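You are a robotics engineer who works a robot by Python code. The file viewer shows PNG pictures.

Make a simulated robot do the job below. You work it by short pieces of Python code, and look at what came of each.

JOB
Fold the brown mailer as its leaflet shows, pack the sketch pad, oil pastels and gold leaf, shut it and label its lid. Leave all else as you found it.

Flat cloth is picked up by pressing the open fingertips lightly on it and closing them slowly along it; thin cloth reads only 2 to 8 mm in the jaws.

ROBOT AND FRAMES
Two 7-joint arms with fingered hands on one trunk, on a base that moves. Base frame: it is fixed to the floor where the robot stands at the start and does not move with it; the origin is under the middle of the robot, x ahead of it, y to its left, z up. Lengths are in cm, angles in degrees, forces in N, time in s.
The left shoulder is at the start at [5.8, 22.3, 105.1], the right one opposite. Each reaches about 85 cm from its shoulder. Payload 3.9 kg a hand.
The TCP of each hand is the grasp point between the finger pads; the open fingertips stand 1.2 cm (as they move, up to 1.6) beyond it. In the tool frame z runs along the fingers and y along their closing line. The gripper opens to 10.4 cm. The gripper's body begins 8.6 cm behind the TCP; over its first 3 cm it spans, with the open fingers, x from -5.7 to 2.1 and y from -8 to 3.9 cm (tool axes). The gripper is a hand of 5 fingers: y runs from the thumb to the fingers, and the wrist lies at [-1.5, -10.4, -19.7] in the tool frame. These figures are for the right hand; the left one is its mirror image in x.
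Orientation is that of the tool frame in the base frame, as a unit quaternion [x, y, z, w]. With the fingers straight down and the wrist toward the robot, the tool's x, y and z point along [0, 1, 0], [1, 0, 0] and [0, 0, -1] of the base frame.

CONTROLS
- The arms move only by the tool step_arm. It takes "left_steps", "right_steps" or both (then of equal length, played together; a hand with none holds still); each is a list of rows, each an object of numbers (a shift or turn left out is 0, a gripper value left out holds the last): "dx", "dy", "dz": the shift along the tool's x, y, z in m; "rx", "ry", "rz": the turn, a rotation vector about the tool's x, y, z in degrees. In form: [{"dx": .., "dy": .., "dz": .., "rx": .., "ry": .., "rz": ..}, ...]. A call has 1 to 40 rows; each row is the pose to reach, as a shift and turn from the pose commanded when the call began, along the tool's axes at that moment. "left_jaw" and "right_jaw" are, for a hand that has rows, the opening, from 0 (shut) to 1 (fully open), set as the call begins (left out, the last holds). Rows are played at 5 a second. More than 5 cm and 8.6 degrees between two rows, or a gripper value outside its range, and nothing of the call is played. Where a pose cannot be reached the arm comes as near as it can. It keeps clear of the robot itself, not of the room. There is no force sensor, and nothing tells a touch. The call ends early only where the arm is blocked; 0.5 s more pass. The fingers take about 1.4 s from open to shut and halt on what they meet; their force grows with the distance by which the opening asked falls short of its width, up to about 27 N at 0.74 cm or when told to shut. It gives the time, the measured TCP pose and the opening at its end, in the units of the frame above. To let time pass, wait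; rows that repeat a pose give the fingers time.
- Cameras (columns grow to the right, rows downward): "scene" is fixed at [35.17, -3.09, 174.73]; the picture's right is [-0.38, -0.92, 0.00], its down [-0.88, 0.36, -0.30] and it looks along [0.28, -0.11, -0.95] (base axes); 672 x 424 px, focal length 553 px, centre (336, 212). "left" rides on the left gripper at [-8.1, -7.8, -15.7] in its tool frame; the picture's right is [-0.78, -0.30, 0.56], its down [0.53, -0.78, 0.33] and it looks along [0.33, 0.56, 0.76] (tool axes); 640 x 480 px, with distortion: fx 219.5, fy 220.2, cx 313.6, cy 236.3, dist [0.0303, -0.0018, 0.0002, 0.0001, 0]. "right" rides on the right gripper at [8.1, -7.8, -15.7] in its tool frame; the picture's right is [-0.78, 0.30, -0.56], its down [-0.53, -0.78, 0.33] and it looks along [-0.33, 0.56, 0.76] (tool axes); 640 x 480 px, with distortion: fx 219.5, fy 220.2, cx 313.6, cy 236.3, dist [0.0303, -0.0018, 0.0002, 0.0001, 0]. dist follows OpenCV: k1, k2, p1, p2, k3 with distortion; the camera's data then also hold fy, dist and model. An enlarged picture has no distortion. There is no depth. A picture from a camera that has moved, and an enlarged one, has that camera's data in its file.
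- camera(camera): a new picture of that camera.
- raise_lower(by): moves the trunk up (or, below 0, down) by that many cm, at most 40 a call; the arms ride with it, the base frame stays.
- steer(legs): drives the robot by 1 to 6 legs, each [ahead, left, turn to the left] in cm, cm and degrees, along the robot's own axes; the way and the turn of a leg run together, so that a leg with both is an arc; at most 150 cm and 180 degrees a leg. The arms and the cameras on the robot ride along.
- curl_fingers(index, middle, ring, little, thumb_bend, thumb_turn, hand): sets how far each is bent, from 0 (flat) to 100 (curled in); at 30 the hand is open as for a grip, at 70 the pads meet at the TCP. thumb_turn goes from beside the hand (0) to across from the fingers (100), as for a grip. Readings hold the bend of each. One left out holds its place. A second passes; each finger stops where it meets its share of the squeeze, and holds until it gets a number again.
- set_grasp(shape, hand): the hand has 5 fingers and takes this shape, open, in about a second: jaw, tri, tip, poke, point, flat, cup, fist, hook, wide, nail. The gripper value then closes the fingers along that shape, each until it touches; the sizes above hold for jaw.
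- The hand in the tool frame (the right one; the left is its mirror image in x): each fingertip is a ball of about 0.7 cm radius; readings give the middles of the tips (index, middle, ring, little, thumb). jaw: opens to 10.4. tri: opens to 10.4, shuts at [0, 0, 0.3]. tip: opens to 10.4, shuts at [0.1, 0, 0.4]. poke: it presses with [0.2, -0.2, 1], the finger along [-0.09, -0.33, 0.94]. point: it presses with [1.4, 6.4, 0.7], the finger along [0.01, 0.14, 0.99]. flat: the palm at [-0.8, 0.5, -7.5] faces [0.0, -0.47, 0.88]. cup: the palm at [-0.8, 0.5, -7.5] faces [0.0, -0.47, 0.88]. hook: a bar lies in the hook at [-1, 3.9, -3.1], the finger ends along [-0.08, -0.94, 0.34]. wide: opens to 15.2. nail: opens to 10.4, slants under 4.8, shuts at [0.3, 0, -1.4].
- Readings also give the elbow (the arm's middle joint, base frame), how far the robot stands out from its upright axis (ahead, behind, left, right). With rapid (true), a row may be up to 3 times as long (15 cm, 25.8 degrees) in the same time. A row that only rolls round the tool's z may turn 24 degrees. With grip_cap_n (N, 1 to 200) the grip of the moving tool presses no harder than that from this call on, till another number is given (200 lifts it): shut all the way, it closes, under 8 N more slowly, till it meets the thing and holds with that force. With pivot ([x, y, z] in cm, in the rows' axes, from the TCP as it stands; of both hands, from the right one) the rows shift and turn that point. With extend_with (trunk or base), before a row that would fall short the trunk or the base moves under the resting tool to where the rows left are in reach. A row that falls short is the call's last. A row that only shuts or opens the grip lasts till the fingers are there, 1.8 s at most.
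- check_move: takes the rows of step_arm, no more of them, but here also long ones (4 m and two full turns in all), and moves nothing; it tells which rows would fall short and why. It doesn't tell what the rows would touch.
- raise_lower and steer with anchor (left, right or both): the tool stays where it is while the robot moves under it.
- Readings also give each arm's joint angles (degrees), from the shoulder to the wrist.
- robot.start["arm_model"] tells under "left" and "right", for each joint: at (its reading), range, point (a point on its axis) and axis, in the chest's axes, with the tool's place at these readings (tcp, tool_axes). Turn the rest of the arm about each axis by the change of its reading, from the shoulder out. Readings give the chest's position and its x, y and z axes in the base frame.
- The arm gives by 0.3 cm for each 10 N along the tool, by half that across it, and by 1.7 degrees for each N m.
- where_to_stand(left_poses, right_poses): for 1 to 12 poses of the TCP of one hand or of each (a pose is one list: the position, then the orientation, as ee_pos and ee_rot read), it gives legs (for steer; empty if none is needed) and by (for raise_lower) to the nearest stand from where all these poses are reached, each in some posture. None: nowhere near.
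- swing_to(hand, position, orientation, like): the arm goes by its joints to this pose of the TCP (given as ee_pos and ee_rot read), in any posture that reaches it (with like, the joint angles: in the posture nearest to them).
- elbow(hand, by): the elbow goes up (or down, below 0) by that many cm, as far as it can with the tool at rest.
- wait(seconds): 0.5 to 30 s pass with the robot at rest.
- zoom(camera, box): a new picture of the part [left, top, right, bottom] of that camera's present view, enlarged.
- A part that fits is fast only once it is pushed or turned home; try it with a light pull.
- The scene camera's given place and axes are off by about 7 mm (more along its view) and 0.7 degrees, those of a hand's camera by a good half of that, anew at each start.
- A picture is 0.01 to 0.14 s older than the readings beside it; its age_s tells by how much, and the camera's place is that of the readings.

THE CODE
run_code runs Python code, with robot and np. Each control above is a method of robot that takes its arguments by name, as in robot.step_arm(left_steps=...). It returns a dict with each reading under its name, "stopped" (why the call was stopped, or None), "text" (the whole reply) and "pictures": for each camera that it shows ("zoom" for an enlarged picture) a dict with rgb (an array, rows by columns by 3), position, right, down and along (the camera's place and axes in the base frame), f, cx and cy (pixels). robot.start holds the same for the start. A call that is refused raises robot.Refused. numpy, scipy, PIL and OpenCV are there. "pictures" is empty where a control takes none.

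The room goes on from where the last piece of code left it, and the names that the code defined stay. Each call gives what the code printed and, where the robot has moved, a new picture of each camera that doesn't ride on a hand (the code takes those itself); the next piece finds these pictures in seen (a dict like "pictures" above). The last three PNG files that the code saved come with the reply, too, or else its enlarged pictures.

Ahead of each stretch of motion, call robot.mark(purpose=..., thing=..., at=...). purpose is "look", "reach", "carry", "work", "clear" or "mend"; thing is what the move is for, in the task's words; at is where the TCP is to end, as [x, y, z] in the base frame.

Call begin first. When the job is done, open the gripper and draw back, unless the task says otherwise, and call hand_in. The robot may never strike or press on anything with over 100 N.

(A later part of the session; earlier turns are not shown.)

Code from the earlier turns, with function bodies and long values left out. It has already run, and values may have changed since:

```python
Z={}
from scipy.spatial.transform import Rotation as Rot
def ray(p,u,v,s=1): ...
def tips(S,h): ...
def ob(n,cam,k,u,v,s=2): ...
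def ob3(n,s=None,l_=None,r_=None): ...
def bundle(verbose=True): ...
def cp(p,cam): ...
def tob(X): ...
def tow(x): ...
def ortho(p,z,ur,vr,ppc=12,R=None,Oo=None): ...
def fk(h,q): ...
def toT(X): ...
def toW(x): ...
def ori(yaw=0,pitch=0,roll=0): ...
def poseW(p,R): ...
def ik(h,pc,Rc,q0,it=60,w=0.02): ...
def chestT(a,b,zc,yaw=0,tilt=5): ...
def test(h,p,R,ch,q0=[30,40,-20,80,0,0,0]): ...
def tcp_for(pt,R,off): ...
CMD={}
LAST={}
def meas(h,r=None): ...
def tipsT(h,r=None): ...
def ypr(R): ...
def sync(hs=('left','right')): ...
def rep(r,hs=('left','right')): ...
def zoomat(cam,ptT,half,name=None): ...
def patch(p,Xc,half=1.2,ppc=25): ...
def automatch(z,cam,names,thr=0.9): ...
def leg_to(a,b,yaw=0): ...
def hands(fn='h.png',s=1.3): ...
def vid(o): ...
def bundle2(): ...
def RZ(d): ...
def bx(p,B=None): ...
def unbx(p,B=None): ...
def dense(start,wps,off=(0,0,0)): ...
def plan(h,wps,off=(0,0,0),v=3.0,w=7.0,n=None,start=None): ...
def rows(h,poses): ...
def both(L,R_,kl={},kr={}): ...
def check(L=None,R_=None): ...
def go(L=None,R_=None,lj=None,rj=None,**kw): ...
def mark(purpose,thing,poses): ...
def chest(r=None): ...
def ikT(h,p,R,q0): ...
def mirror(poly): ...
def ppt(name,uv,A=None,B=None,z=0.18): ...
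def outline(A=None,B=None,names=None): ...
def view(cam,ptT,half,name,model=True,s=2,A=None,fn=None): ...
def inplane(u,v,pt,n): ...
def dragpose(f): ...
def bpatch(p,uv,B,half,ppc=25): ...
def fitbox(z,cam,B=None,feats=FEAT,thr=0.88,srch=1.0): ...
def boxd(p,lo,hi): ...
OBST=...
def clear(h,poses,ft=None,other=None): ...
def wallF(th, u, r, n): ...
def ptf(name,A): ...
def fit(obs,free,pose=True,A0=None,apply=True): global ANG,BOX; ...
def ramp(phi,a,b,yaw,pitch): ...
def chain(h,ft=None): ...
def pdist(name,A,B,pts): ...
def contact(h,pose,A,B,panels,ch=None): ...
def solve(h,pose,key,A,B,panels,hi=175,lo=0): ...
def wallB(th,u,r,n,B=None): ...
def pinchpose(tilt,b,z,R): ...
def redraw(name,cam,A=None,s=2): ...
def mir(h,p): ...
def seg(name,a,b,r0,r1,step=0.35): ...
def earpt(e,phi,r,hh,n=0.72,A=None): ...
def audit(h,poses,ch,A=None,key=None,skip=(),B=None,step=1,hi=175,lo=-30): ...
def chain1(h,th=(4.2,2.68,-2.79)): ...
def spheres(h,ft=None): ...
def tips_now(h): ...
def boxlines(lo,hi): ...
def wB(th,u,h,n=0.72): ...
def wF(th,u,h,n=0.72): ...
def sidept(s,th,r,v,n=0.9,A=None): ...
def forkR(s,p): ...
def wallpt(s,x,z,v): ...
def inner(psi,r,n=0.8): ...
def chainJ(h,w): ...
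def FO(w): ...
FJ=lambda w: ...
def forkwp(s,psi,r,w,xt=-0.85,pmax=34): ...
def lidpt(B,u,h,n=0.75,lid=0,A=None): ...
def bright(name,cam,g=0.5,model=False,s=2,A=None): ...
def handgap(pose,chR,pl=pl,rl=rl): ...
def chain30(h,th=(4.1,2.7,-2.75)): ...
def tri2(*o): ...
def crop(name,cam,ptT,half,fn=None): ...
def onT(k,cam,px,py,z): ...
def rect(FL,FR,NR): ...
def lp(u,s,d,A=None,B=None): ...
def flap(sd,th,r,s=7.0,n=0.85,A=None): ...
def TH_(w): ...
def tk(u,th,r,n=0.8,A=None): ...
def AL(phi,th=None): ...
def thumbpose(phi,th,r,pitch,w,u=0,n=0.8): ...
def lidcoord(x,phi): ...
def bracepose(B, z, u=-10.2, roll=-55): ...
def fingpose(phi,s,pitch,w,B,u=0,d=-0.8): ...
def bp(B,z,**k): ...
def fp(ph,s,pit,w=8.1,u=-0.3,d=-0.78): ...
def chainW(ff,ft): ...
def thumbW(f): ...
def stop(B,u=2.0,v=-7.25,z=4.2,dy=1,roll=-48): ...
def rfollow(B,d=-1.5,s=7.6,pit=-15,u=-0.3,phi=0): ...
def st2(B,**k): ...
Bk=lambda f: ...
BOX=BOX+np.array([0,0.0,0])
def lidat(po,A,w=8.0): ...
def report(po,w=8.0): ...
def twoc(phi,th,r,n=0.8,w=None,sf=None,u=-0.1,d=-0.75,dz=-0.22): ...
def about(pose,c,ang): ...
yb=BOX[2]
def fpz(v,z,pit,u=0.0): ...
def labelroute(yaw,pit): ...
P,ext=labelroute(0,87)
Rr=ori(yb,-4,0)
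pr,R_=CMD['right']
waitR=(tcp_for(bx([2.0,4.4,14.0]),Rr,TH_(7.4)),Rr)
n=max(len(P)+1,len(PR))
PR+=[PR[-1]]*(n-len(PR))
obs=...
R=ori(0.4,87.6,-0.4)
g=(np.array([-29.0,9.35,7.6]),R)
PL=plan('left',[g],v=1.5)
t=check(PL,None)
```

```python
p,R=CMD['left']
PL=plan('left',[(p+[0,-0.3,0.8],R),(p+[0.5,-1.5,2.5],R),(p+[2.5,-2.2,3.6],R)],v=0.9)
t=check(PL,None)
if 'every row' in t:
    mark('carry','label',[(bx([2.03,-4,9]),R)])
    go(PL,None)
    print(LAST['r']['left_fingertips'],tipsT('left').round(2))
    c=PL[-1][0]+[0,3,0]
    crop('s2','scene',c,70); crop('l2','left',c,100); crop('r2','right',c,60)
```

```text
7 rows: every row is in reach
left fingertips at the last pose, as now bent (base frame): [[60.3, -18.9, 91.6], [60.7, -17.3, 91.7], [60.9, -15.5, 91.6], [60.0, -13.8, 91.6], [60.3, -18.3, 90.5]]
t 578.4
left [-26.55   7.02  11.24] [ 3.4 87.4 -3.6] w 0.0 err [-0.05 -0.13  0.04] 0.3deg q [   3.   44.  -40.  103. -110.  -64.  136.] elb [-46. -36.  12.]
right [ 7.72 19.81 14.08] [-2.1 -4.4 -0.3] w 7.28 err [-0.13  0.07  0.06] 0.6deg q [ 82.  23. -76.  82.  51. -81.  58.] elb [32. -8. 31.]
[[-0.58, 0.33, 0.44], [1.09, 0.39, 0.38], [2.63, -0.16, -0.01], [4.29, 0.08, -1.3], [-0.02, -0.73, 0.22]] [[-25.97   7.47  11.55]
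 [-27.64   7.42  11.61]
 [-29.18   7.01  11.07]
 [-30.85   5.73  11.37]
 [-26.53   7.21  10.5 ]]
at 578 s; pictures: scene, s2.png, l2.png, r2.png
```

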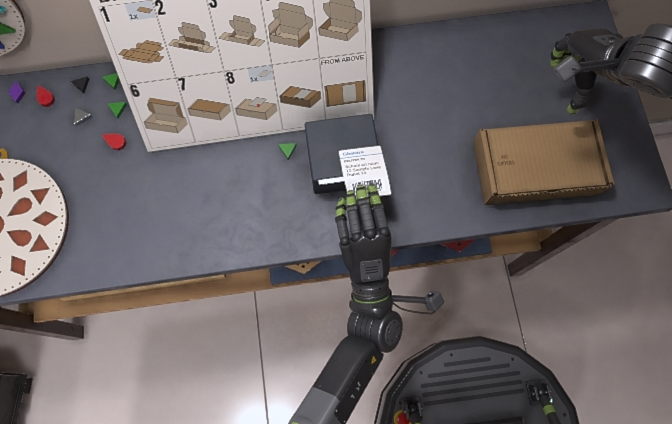

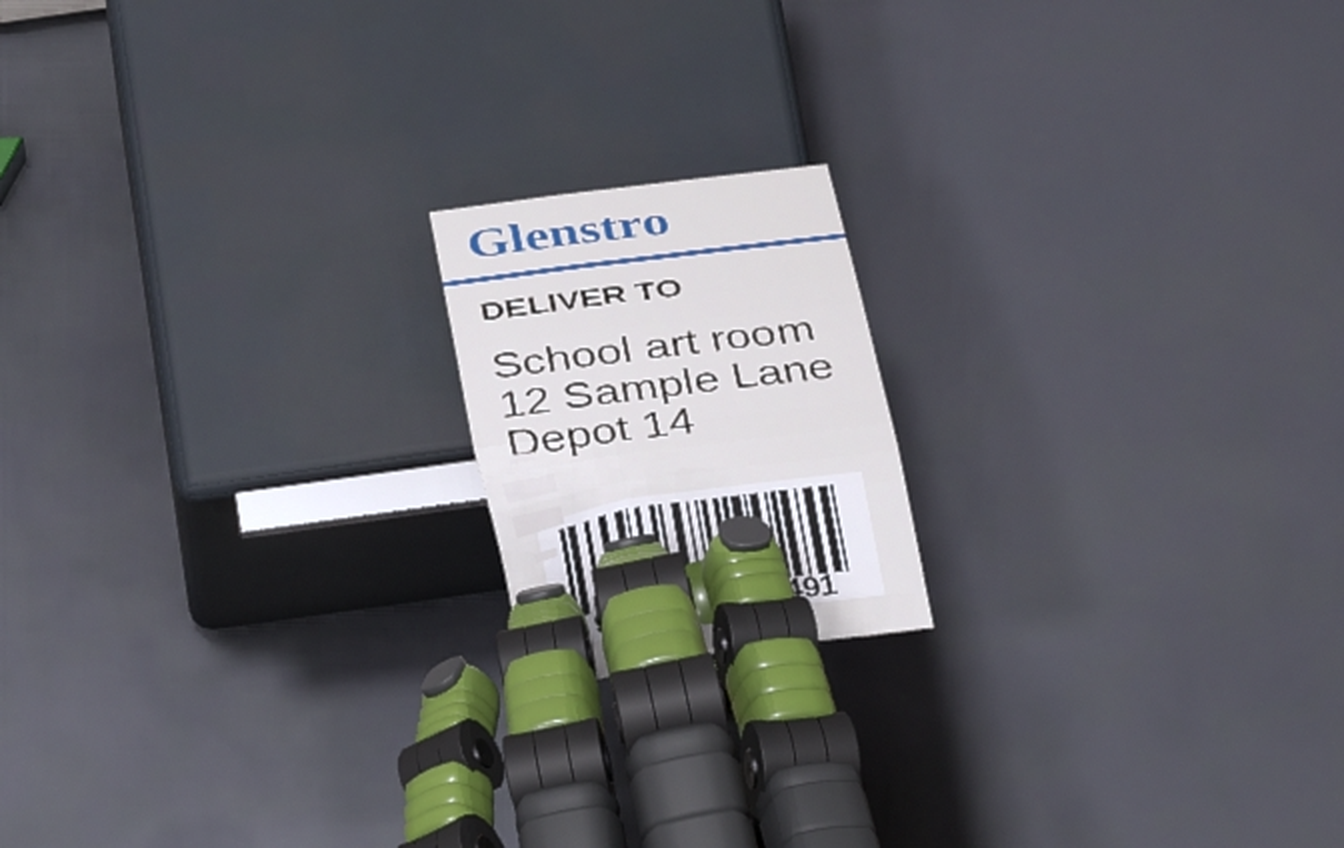

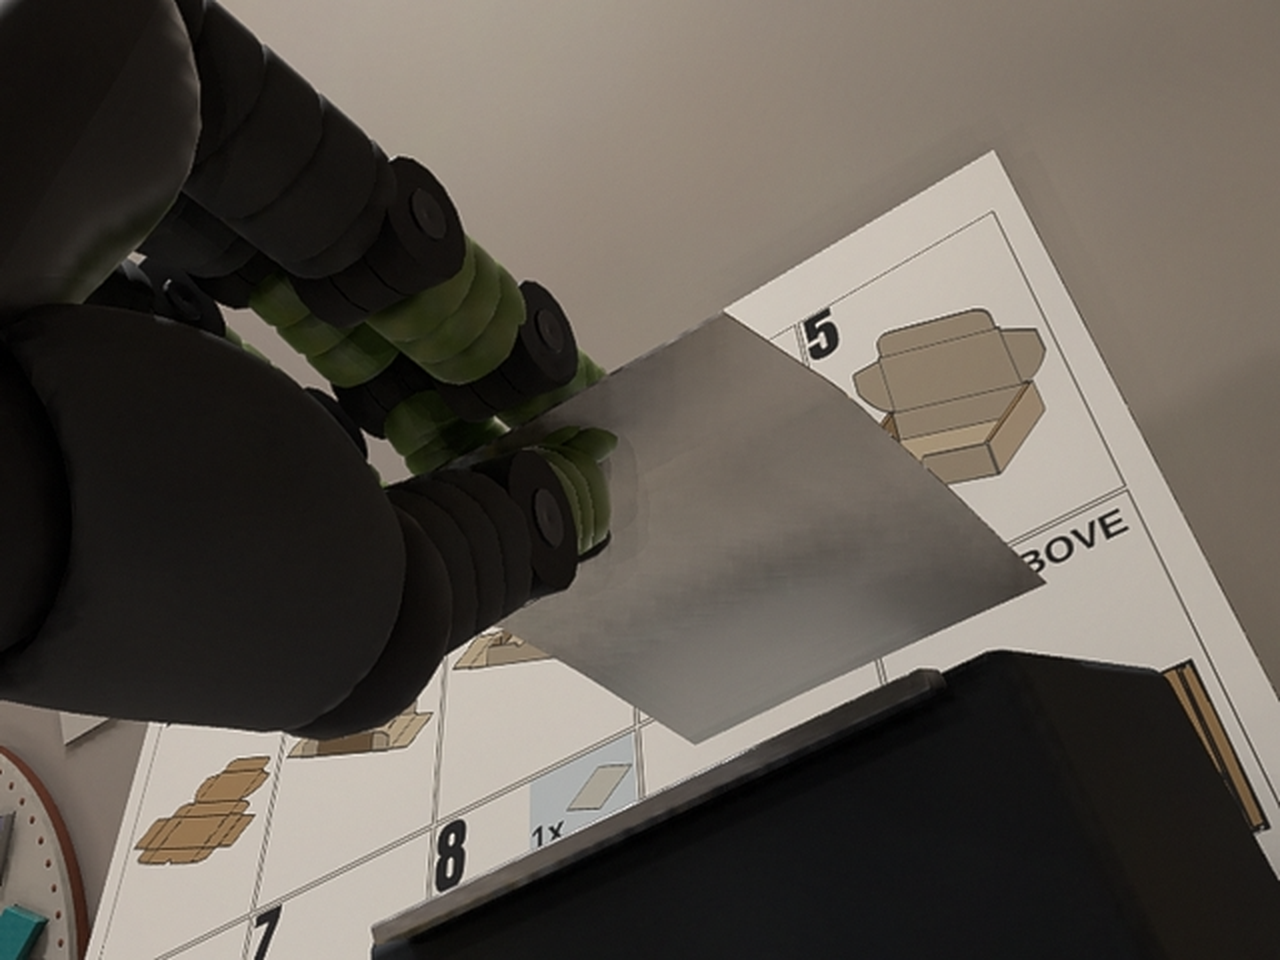

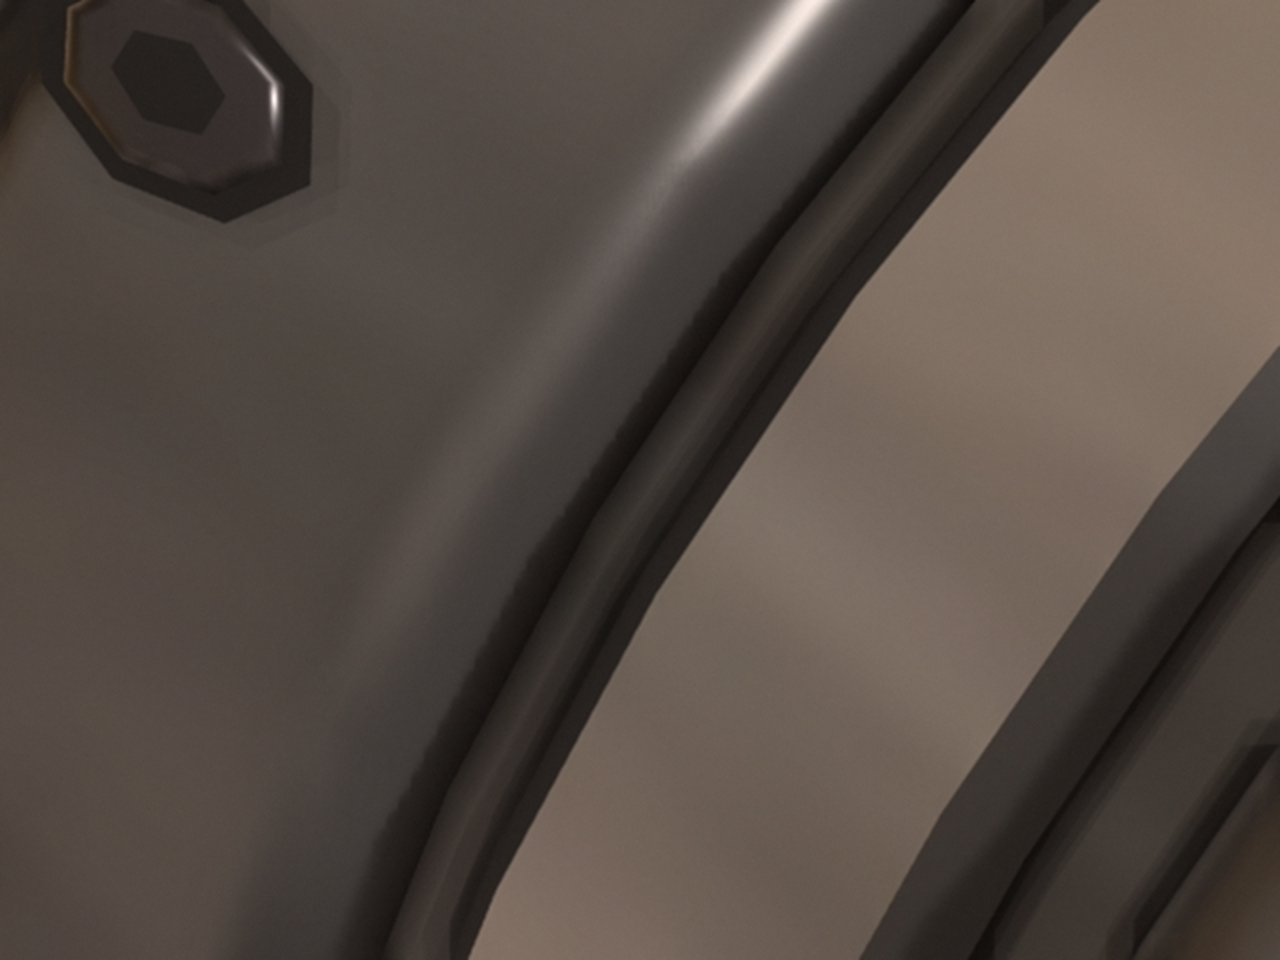

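```python
pm,Rm=meas('left'); LC={}
for n,a,b in [('FL',(430,212),(695,744)),('FR',(827,164),(1045,582)),('NR',(932,628),(724,312))]:
    x,e=tri2(('s2','scene')+a,('l2','left')+b); LC[n]=(x-pm)@Rm; print(n,x.round(2),e,'tool',LC[n].round(2))
print(np.linalg.norm(LC['FL']-LC['FR']),np.linalg.norm(LC['NR']-LC['FR']))
# right edge profile: intersect left-camera rays with the vertical plane through NR-FR
c0=cp(Z['l2'],'left'); A_=pm+Rm@LC['NR']; B_=pm+Rm@LC['FR']; nn=np.cross(B_-A_,[0,0,1]); nn/=np.linalg.norm(nn)
for px in [(724,312),(780,347),(835,383),(890,432),(945,480),(1000,536),(1045,582)]:
    c,d=ray(c0,*px,2); cT=toT(c); dT=toT(c+d)-cT; x=cT+dT*((A_-cT)@nn)/(dT@nn); print(x.round(2))
x,e=tri2(('s2','scene',745,533),('l2','left',590,365)); 
x=onT('s2','scene',745,533,12.3); print('thumb IP',((toT(tips(LAST['r'],'left'))-pm)@Rm).round(2))
```

```text
FL [-29.9   15.72   8.57] 0.02 tool [ 3.37 -2.27  8.8 ]
FR [-22.9   15.67   8.47] 0.01 tool [-3.63 -2.39  8.77]
NR [-22.9    6.1   11.12] 0.06 tool [-3.66 -0.17 -0.91]
6.999753484181604 9.927781340106284
[-22.9    6.27  11.2 ]
[-22.9    7.77  11.07]
[-22.9    9.4   10.88]
[-22.9   10.92  10.39]
[-22.9   12.63   9.87]
[-22.9   14.26   9.14]
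[-22.9   15.7    8.48]
thumb IP [[-0.58  0.33  0.44]
 [ 1.09  0.39  0.38]
 [ 2.63 -0.16 -0.01]
 [ 4.29  0.08 -1.3 ]
 [-0.02 -0.73  0.22]]
at 578 s; pictures: none, as the robot has not moved
```

```python
yb=BOX[2]; ZL=5.72
PIN=np.array([-0.14,-0.2,0.3]); CL3=np.array([0.1,0.2,-0.05])
def lab(v,h,pit,u=2.03,dy=0):
    R=ori(yb+dy,pit,0); return tcp_for(bx([u,v,ZL+h]),R,PIN)+CL3,R
hov=lab(-2.35,5.9,69)
p,R=CMD['left']
PL=plan('left',[(np.array([-18,7.2,12.3]),ori(0,85,0)),(np.array([-2,7.8,12.6]),ori(-1.5,77,0)),(hov[0]+[-2,0,0.4],ori(yb,70,0)),hov],v=2.4)
OBST['box']=([-5.2,4.0,0],[16.5,17.6,5.9])
clear('left',PL)
t=check(PL,None)
if 'every row' in t:
    go(PL,None)
    c=bx([2,1,7.5])
    crop('s2','scene',bx([0,0,6.5]),85); crop('l2','left',c,110); crop('r2','right',c,130)
```

```text
left {'printer': (4.2, 't4', 0), 'label': (2.4, 't4', 0), 'box': (4.4, 't4', 15), 'hand': (5.0, 't0', 't4', 14)}
16 rows: every row is in reach
left fingertips at the last pose, as now bent (base frame): [[53.1, -52.1, 92.2], [53.6, -50.4, 92.3], [53.5, -48.7, 91.8], [53.0, -47.0, 92.6], [52.7, -51.3, 91.3]]
t 582.7
left [ 7.25  8.34 11.84] [-2.8 68.6  0.3] w 0.0 err [-0.14 -0.09 -0.02] 0.4deg q [ 13.  -3. -54.  95. -93. -52.  85.] elb [-20. -30.   4.]
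right [ 7.99 19.79 14.13] [-2.1 -4.3 -0.2] w 7.28 err [0.14 0.04 0.11] 0.5deg q [ 81.  23. -76.  82.  51. -80.  58.] elb [32. -8. 31.]
at 583 s; pictures: scene, s2.png, l2.png, r2.png
```

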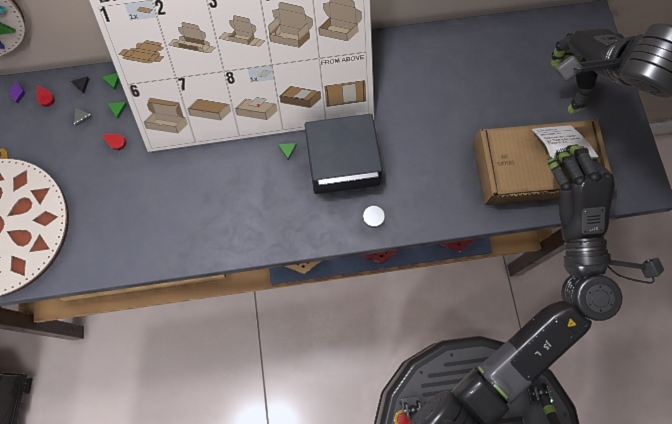

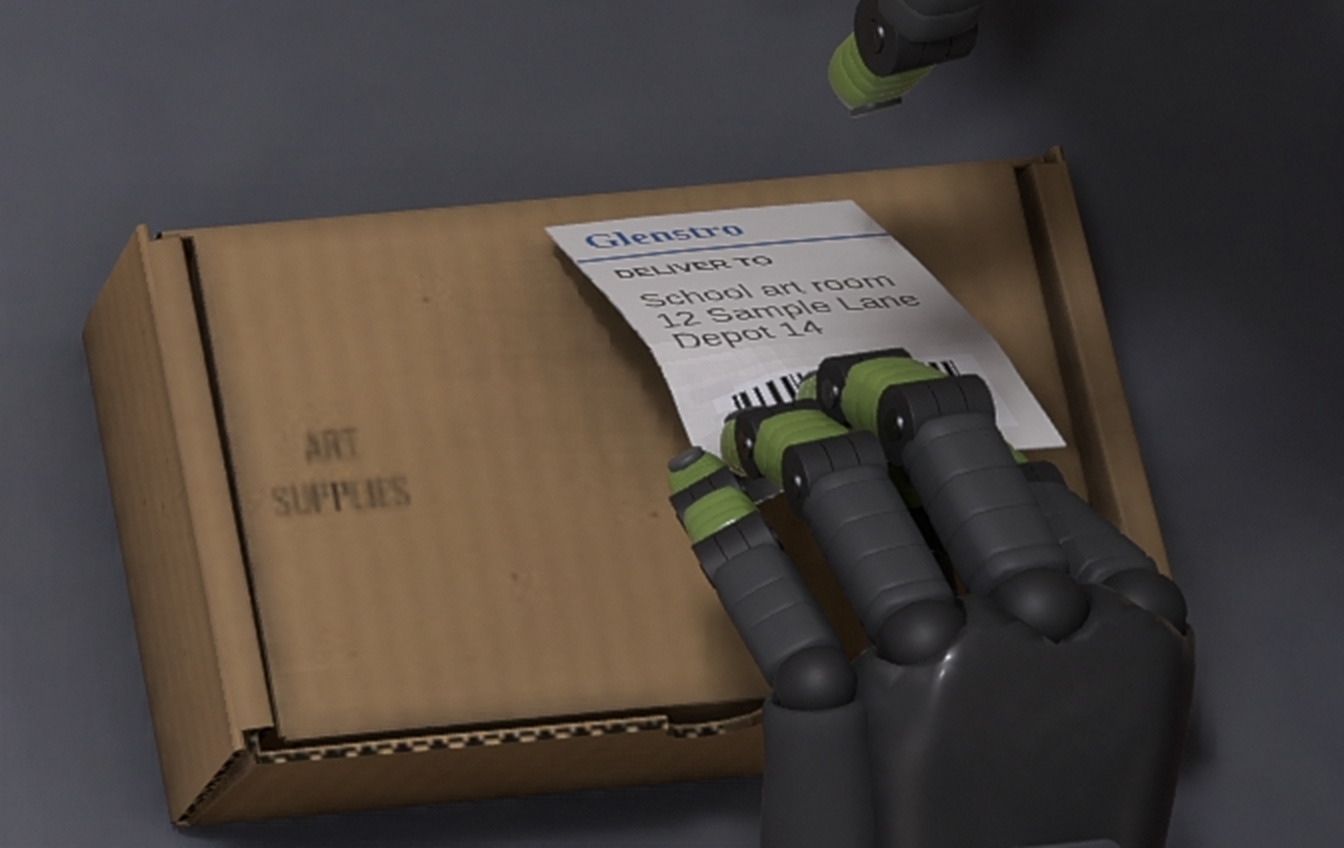

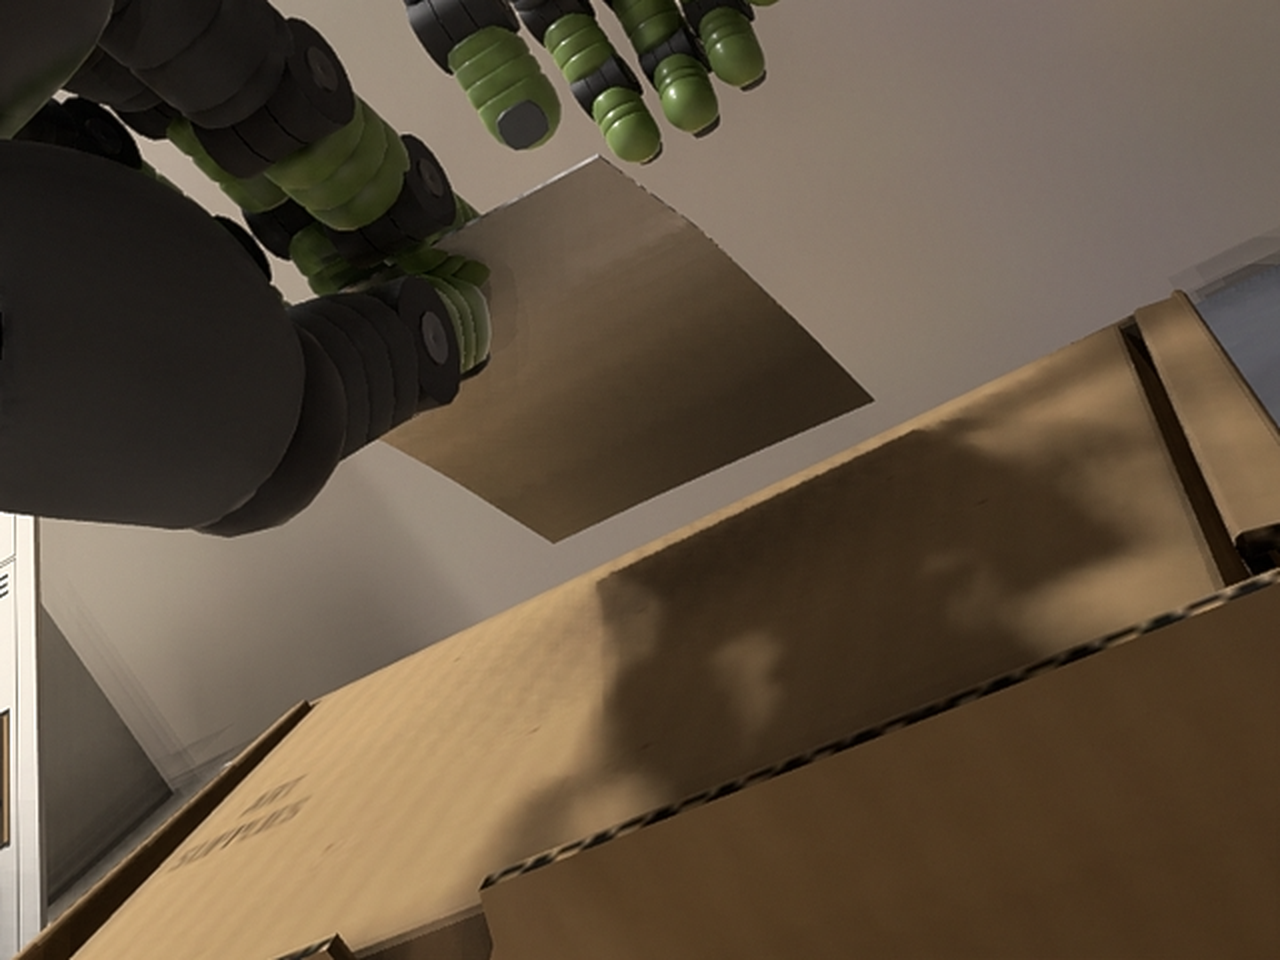

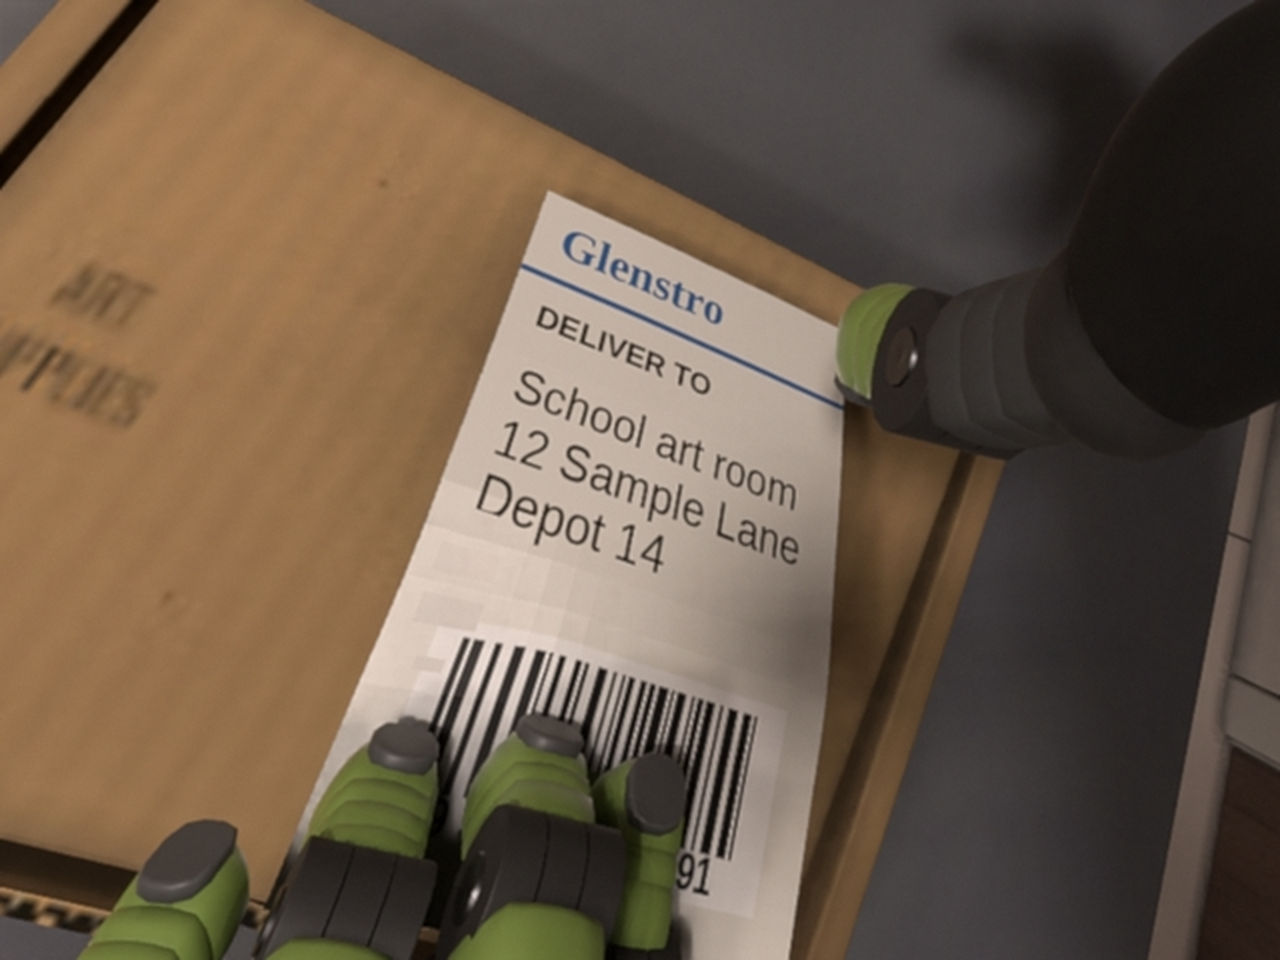

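```python
def tb(*o):
    x,e=tri2(*o); return unbx(x).round(2),e
print('FL',tb(('s2','scene',544,227),('l2','left',554,544),('r2','right',548,191)))
print('FR',tb(('s2','scene',851,200),('l2','left',875,401)))
print('NR',tb(('s2','scene',1065,446),('l2','left',599,155)))
print('lid back right',tb(('s2','scene',1014,167),('l2','left',1119,329)))
print('wall corner',tb(('s2','scene',1058,147),('l2','left',1180,291)))
print('notch L',tb(('s2','scene',668,722),('l2','left',338,940)))
print('lid front left',unbx(onT('s2','scene',283,739,5.7)).round(2),'back left',unbx(onT('s2','scene',193,236,5.7)).round(2))
pm,Rm=meas('left'); print('pinch',unbx(pm+Rm@PIN).round(2))
c0=cp(Z['l2'],'left')
def toolx(px,x):
    c,d=ray(c0,*px,2); cT=(toT(c)-pm)@Rm; dT=(toT(c+d)-pm)@Rm-cT; return (cT+dT*(x-cT[0])/dT[0]).round(2)
print('IP cap',toolx((433,337),-0.95),'IP bottom',toolx((445,403),0),'nail',toolx((478,372),0),'prox bottom',toolx((345,460),0),'mcp bottom',toolx((250,533),0.2))
```

```text
FL (array([-1.91,  4.87,  6.74]), np.float64(0.02))
FR (array([5.07, 4.98, 6.51]), np.float64(0.01))
NR (array([ 5.4 , -3.29, 12.03]), np.float64(0.02))
lid back right (array([9.25, 5.77, 5.71]), np.float64(0.03))
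wall corner (array([10.39,  6.16,  5.74]), np.float64(0.02))
notch L (array([-1.09, -6.37,  5.63]), np.float64(0.04))
lid front left [-9.46 -6.02  5.7 ] back left [-9.3   5.87  5.7 ]
pinch [ 1.98 -2.24 11.54]
IP cap [-0.95 -1.61 -1.9 ] IP bottom [ 0.   -1.89 -0.43] nail [ 0.   -1.27  0.77] prox bottom [ 0.   -2.89 -3.06] mcp bottom [ 0.2  -3.71 -4.74]
at 583 s; pictures: none, as the robot has not moved
```

```python
du=bx([1,0,0])-bx([0,0,0]); dv=bx([0,1,0])-bx([0,0,0])
Q=Rot.from_rotvec(dv*np.radians(-1.7)).as_matrix()
off=np.array([2.03-1.98,-2.35+2.24,5.9+ZL-11.54])  # commanded minus measured at the hover
def lab2(v,h,pit):
    R=Q@ori(yb-0.9,pit,0); return tcp_for(bx(np.array([2.12,v,ZL+h])+off),R,PIN)+CL3,R
W=[lab2(-2.17,5.4,69),lab2(-2.17,4.9,69),lab2(-2.66,4.2,68),lab2(-3.07,3.4,66),lab2(-3.36,2.5,63)]
PL=[W[0],W[0]]+plan('left',W[1:],v=0.5,start=W[0])
print(Q@du)
t=check(PL,None)
if 'every row' in t:
    go(PL,None)
    pm,Rm=meas('left'); print('pinch',unbx(pm+Rm@PIN).round(2))
    c=bx([2,1,6.5])
    crop('s2','scene',bx([0,0,6.5]),85); crop('l2','left',c,110); crop('r2','right',c,130)
```

```text
[ 1.   -0.05  0.03]
10 rows: every row is in reach
left fingertips at the last pose, as now bent (base frame): [[52.0, -51.8, 88.7], [52.4, -50.2, 88.8], [52.5, -48.6, 88.5], [52.0, -46.8, 89.2], [51.7, -51.1, 88.0]]
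t 585.2
left [7.24 7.26 8.71] [-0.3 62.9 -3.7] w 0.0 err [-0.23 -0.07  0.15] 0.1deg q [ 12.  -1. -57.  95. -86. -54.  84.] elb [-21. -31.   4.]
right [ 7.98 19.78 14.13] [-2.1 -4.3 -0.2] w 7.28 err [0.13 0.04 0.11] 0.5deg q [ 82.  23. -76.  82.  51. -80.  58.] elb [32. -8. 31.]
pinch [ 2.03 -3.35  8.4 ]
at 585 s; pictures: scene, s2.png, l2.png, r2.png
```

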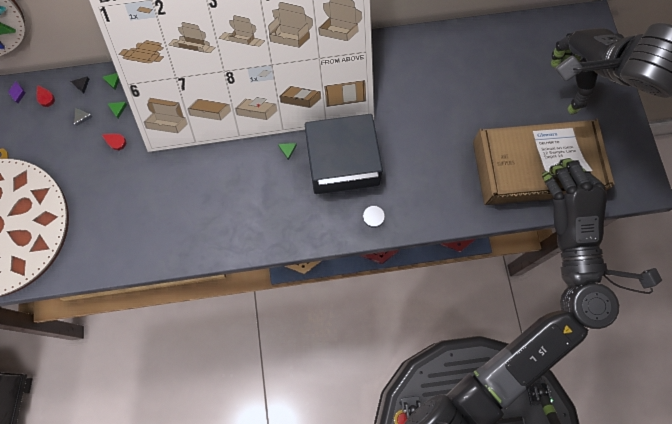

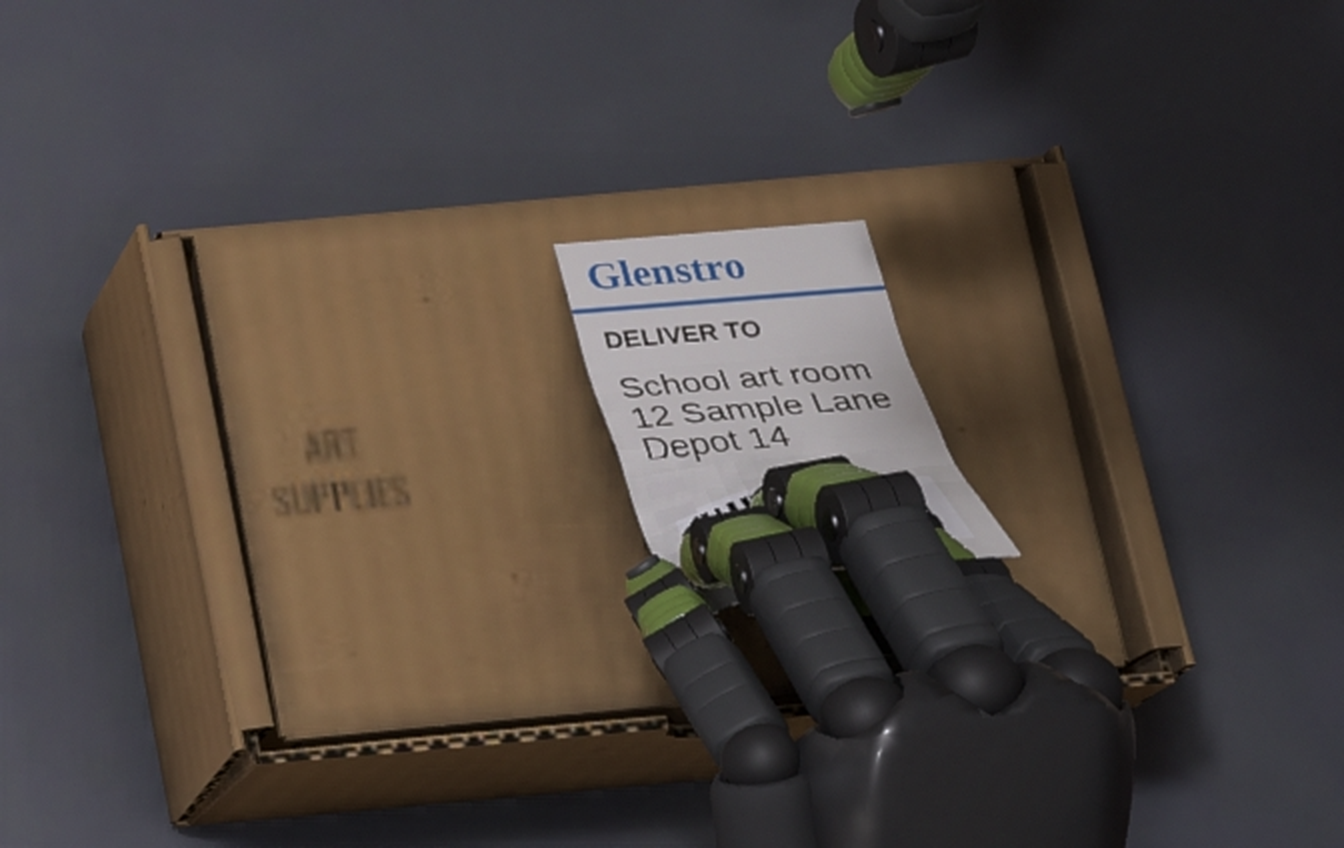

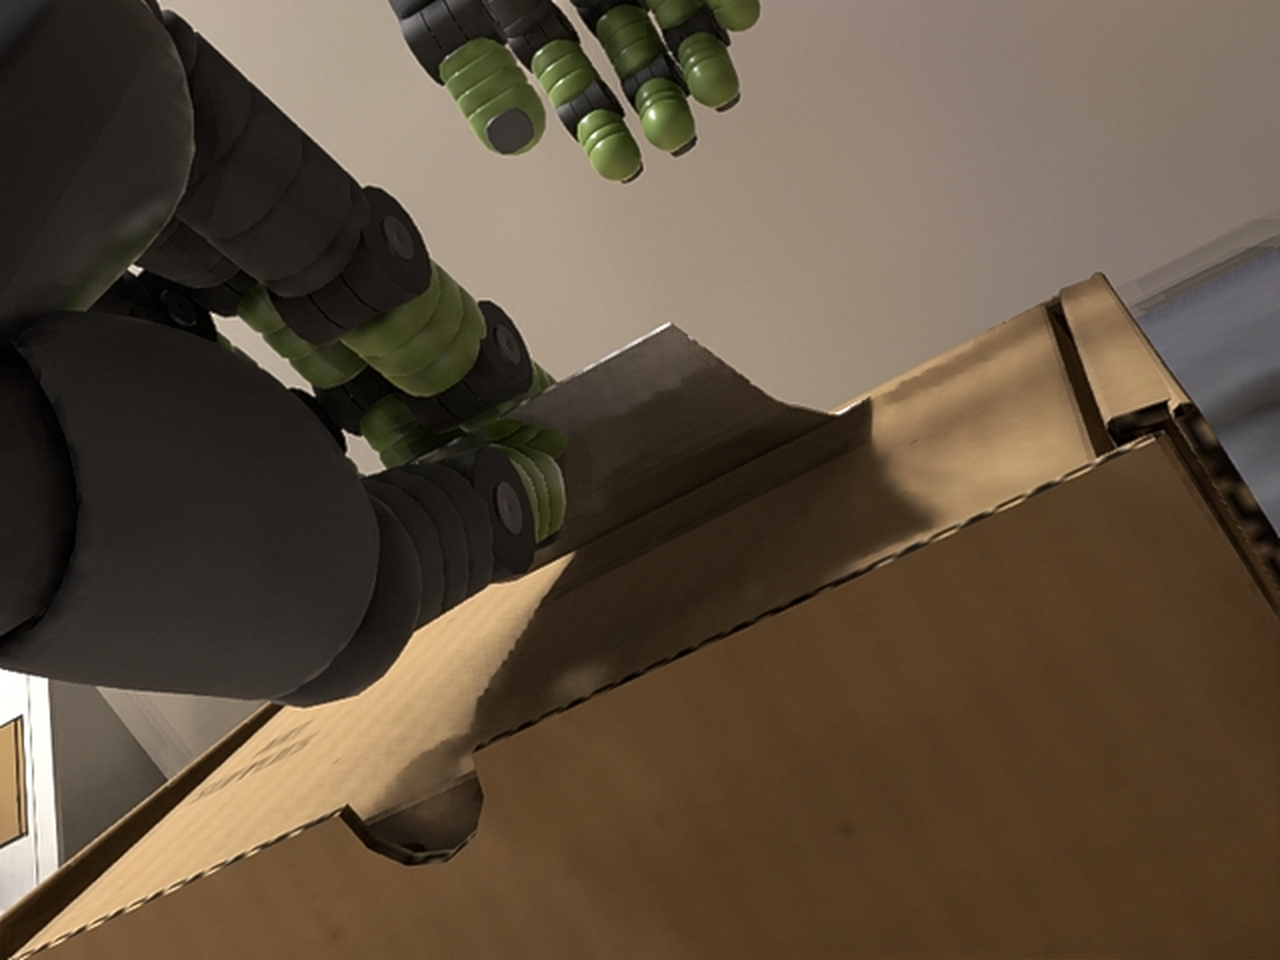

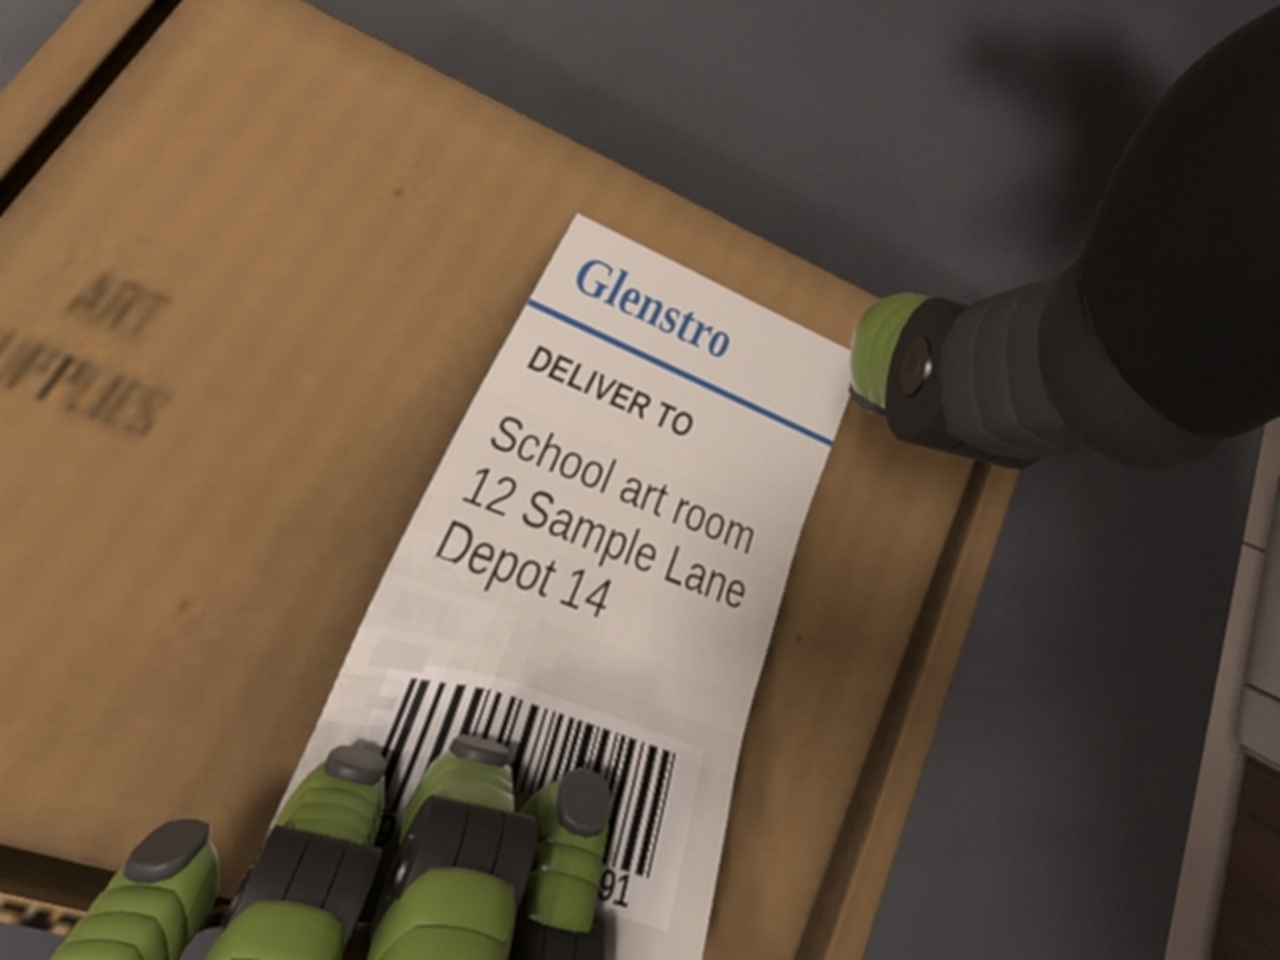

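```python
print('FL',tb(('s2','scene',554,244),('r2','right',577,213)),unbx(onT('s2','scene',554,244,5.75)).round(2))
print('FR',tb(('s2','scene',864,220),('l2','left',869,398)),unbx(onT('s2','scene',864,220,5.75)).round(2))
print('NR',tb(('s2','scene',1020,556),('l2','left',670,323)))
print('blue L',tb(('s2','scene',573,312),('r2','right',529,302)),'blue R',tb(('s2','scene',885,288),('r2','right',832,443)))
print('back edge',[unbx(onT('s2','scene',*p,5.72)).round(2) for p in [(540,200),(850,175)]])
crop('l3','left',bx([5,3,6]),40)
```

```text
FL (array([-1.37,  4.85,  5.82]), np.float64(0.01)) [-1.35  4.89  5.75]
FR (array([5.59, 4.8 , 5.69]), np.float64(0.07)) [5.64 4.8  5.75]
NR (array([ 5.52, -4.52,  8.91]), np.float64(0.04))
blue L (array([-1.36,  3.11,  6.01]), np.float64(0.01)) blue R (array([5.64, 3.04, 5.95]), np.float64(0.01))
back edge [array([-1.44,  5.99,  5.72]), array([5.59, 5.93, 5.72])]
at 585 s; pictures: l3.png
```

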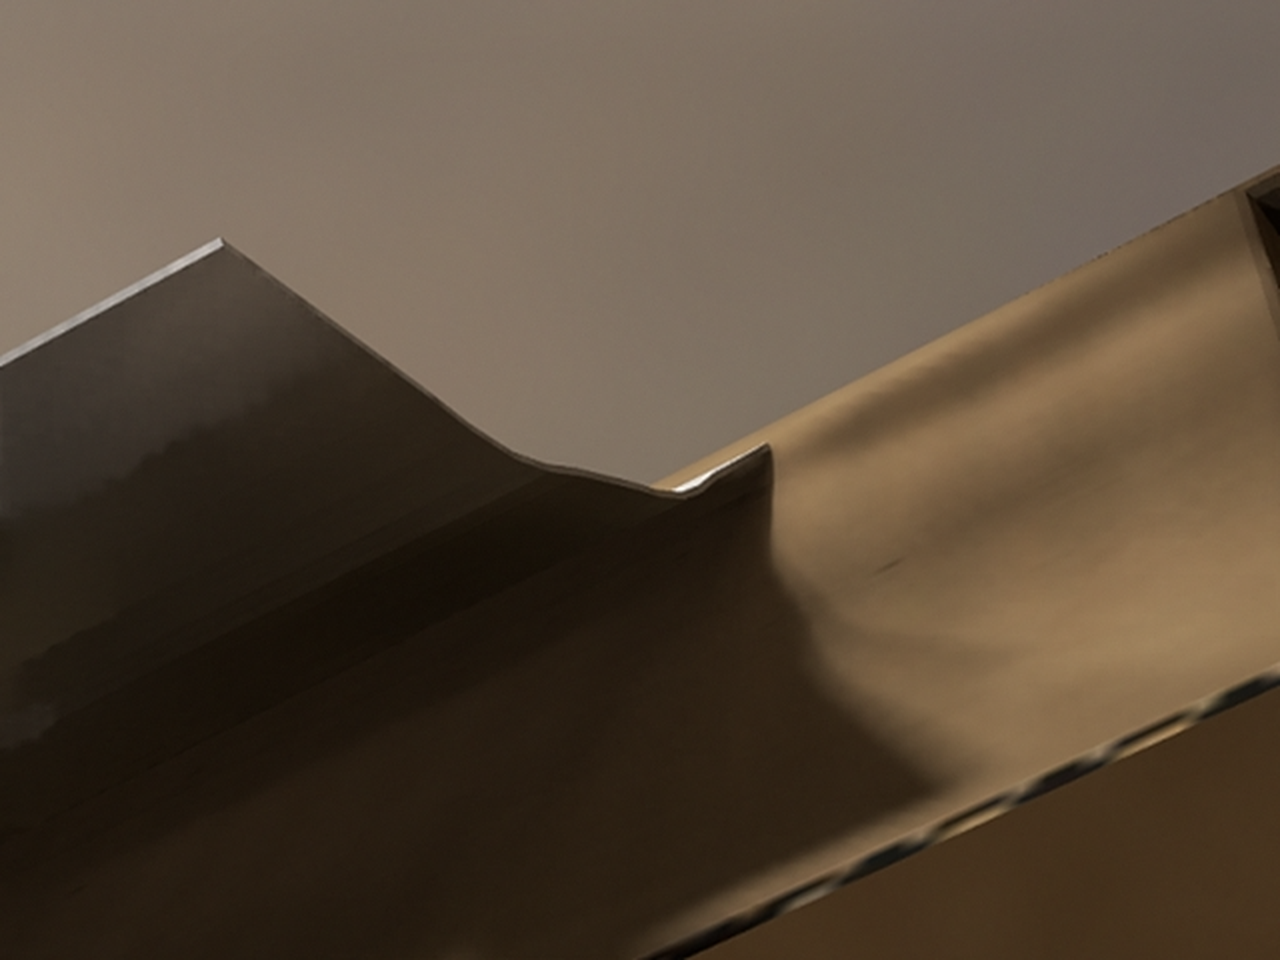

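```python
Rr=ori(yb,-4,0); CRr=np.array([-0.05,-0.05,-0.05])
def thp(u,v,z): return tcp_for(bx([u,v,z]),Rr,TH_(7.3))+CRr,Rr
p,R=CMD['left']; nl=(p+0.2*dv-0.06*du,R)
PR=plan('right',[thp(2.1,3.4,7.4)],v=2.0)+[thp(2.1,3.4,z) for z in (6.8,6.4,6.2,6.2)]
PL=[nl]*len(PR)
clear('right',PR)
t=check(PL,PR)
if 'every row' in t:
    mark('work','label (press it onto the lid)',PR)
    go(PL,PR)
    print(unbx(tipsT('right')[4]))
    crop('l3','left',bx([4,2,6]),50)
    go(None,[thp(2.1,3.2,6.7),thp(2.1,2.6,7.4)])
    crop('s2','scene',bx([2,2,6]),60); crop('l2','left',bx([4,2,6]),50); z=zoomat('right',bx([2,2,6]),110,'r2')
```

```text
right {'table': (4.7, 't1', 8), 'box': (-0.5, 't4', 7), 'hand': (4.8, 't4', 't0', 4)}
9 rows: every row is in reach
left fingertips at the last pose, as now bent (base frame): [[52.2, -51.8, 88.8], [52.8, -50.3, 88.9], [52.7, -48.6, 88.5], [52.3, -46.8, 89.2], [51.9, -51.1, 88.0]]
right fingertips at the last pose, as now bent (base frame): [[66.9, -55.4, 85.6], [66.4, -57.0, 85.6], [66.0, -58.5, 86.0], [65.8, -60.1, 87.3], [58.3, -53.3, 86.3]]
t 587.0
left [7.12 7.33 8.57] [-0.  62.9 -3.6] w 0.0 err [-0.3  -0.2   0.01] 0.3deg q [ 13.  -1. -56.  95. -86. -54.  84.] elb [-21. -31.   4.]
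right [ 8.15 18.67  6.26] [-2.5 -4.1 -0.1] w 7.28 err [0.21 0.1  0.09] 0.2deg q [ 75.  24. -79.  83.  44. -74.  62.] elb [33. -9. 27.]
[2.2  3.34 6.23]
t 588.6
left [7.12 7.33 8.58] [-0.  62.9 -3.6] w 0.0 err [-0.3  -0.2   0.02] 0.3deg q [ 13.  -1. -56.  95. -86. -54.  84.] elb [-21. -31.   4.]
right [ 7.78 17.83  7.4 ] [-2.5 -4.  -0. ] w 7.46 err [-0.12  0.06  0.03] 0.1deg q [ 75.  25. -79.  86.  45. -76.  63.] elb [34. -9. 27.]
at 589 s; pictures: scene, l3.png, s2.png, l2.png
```

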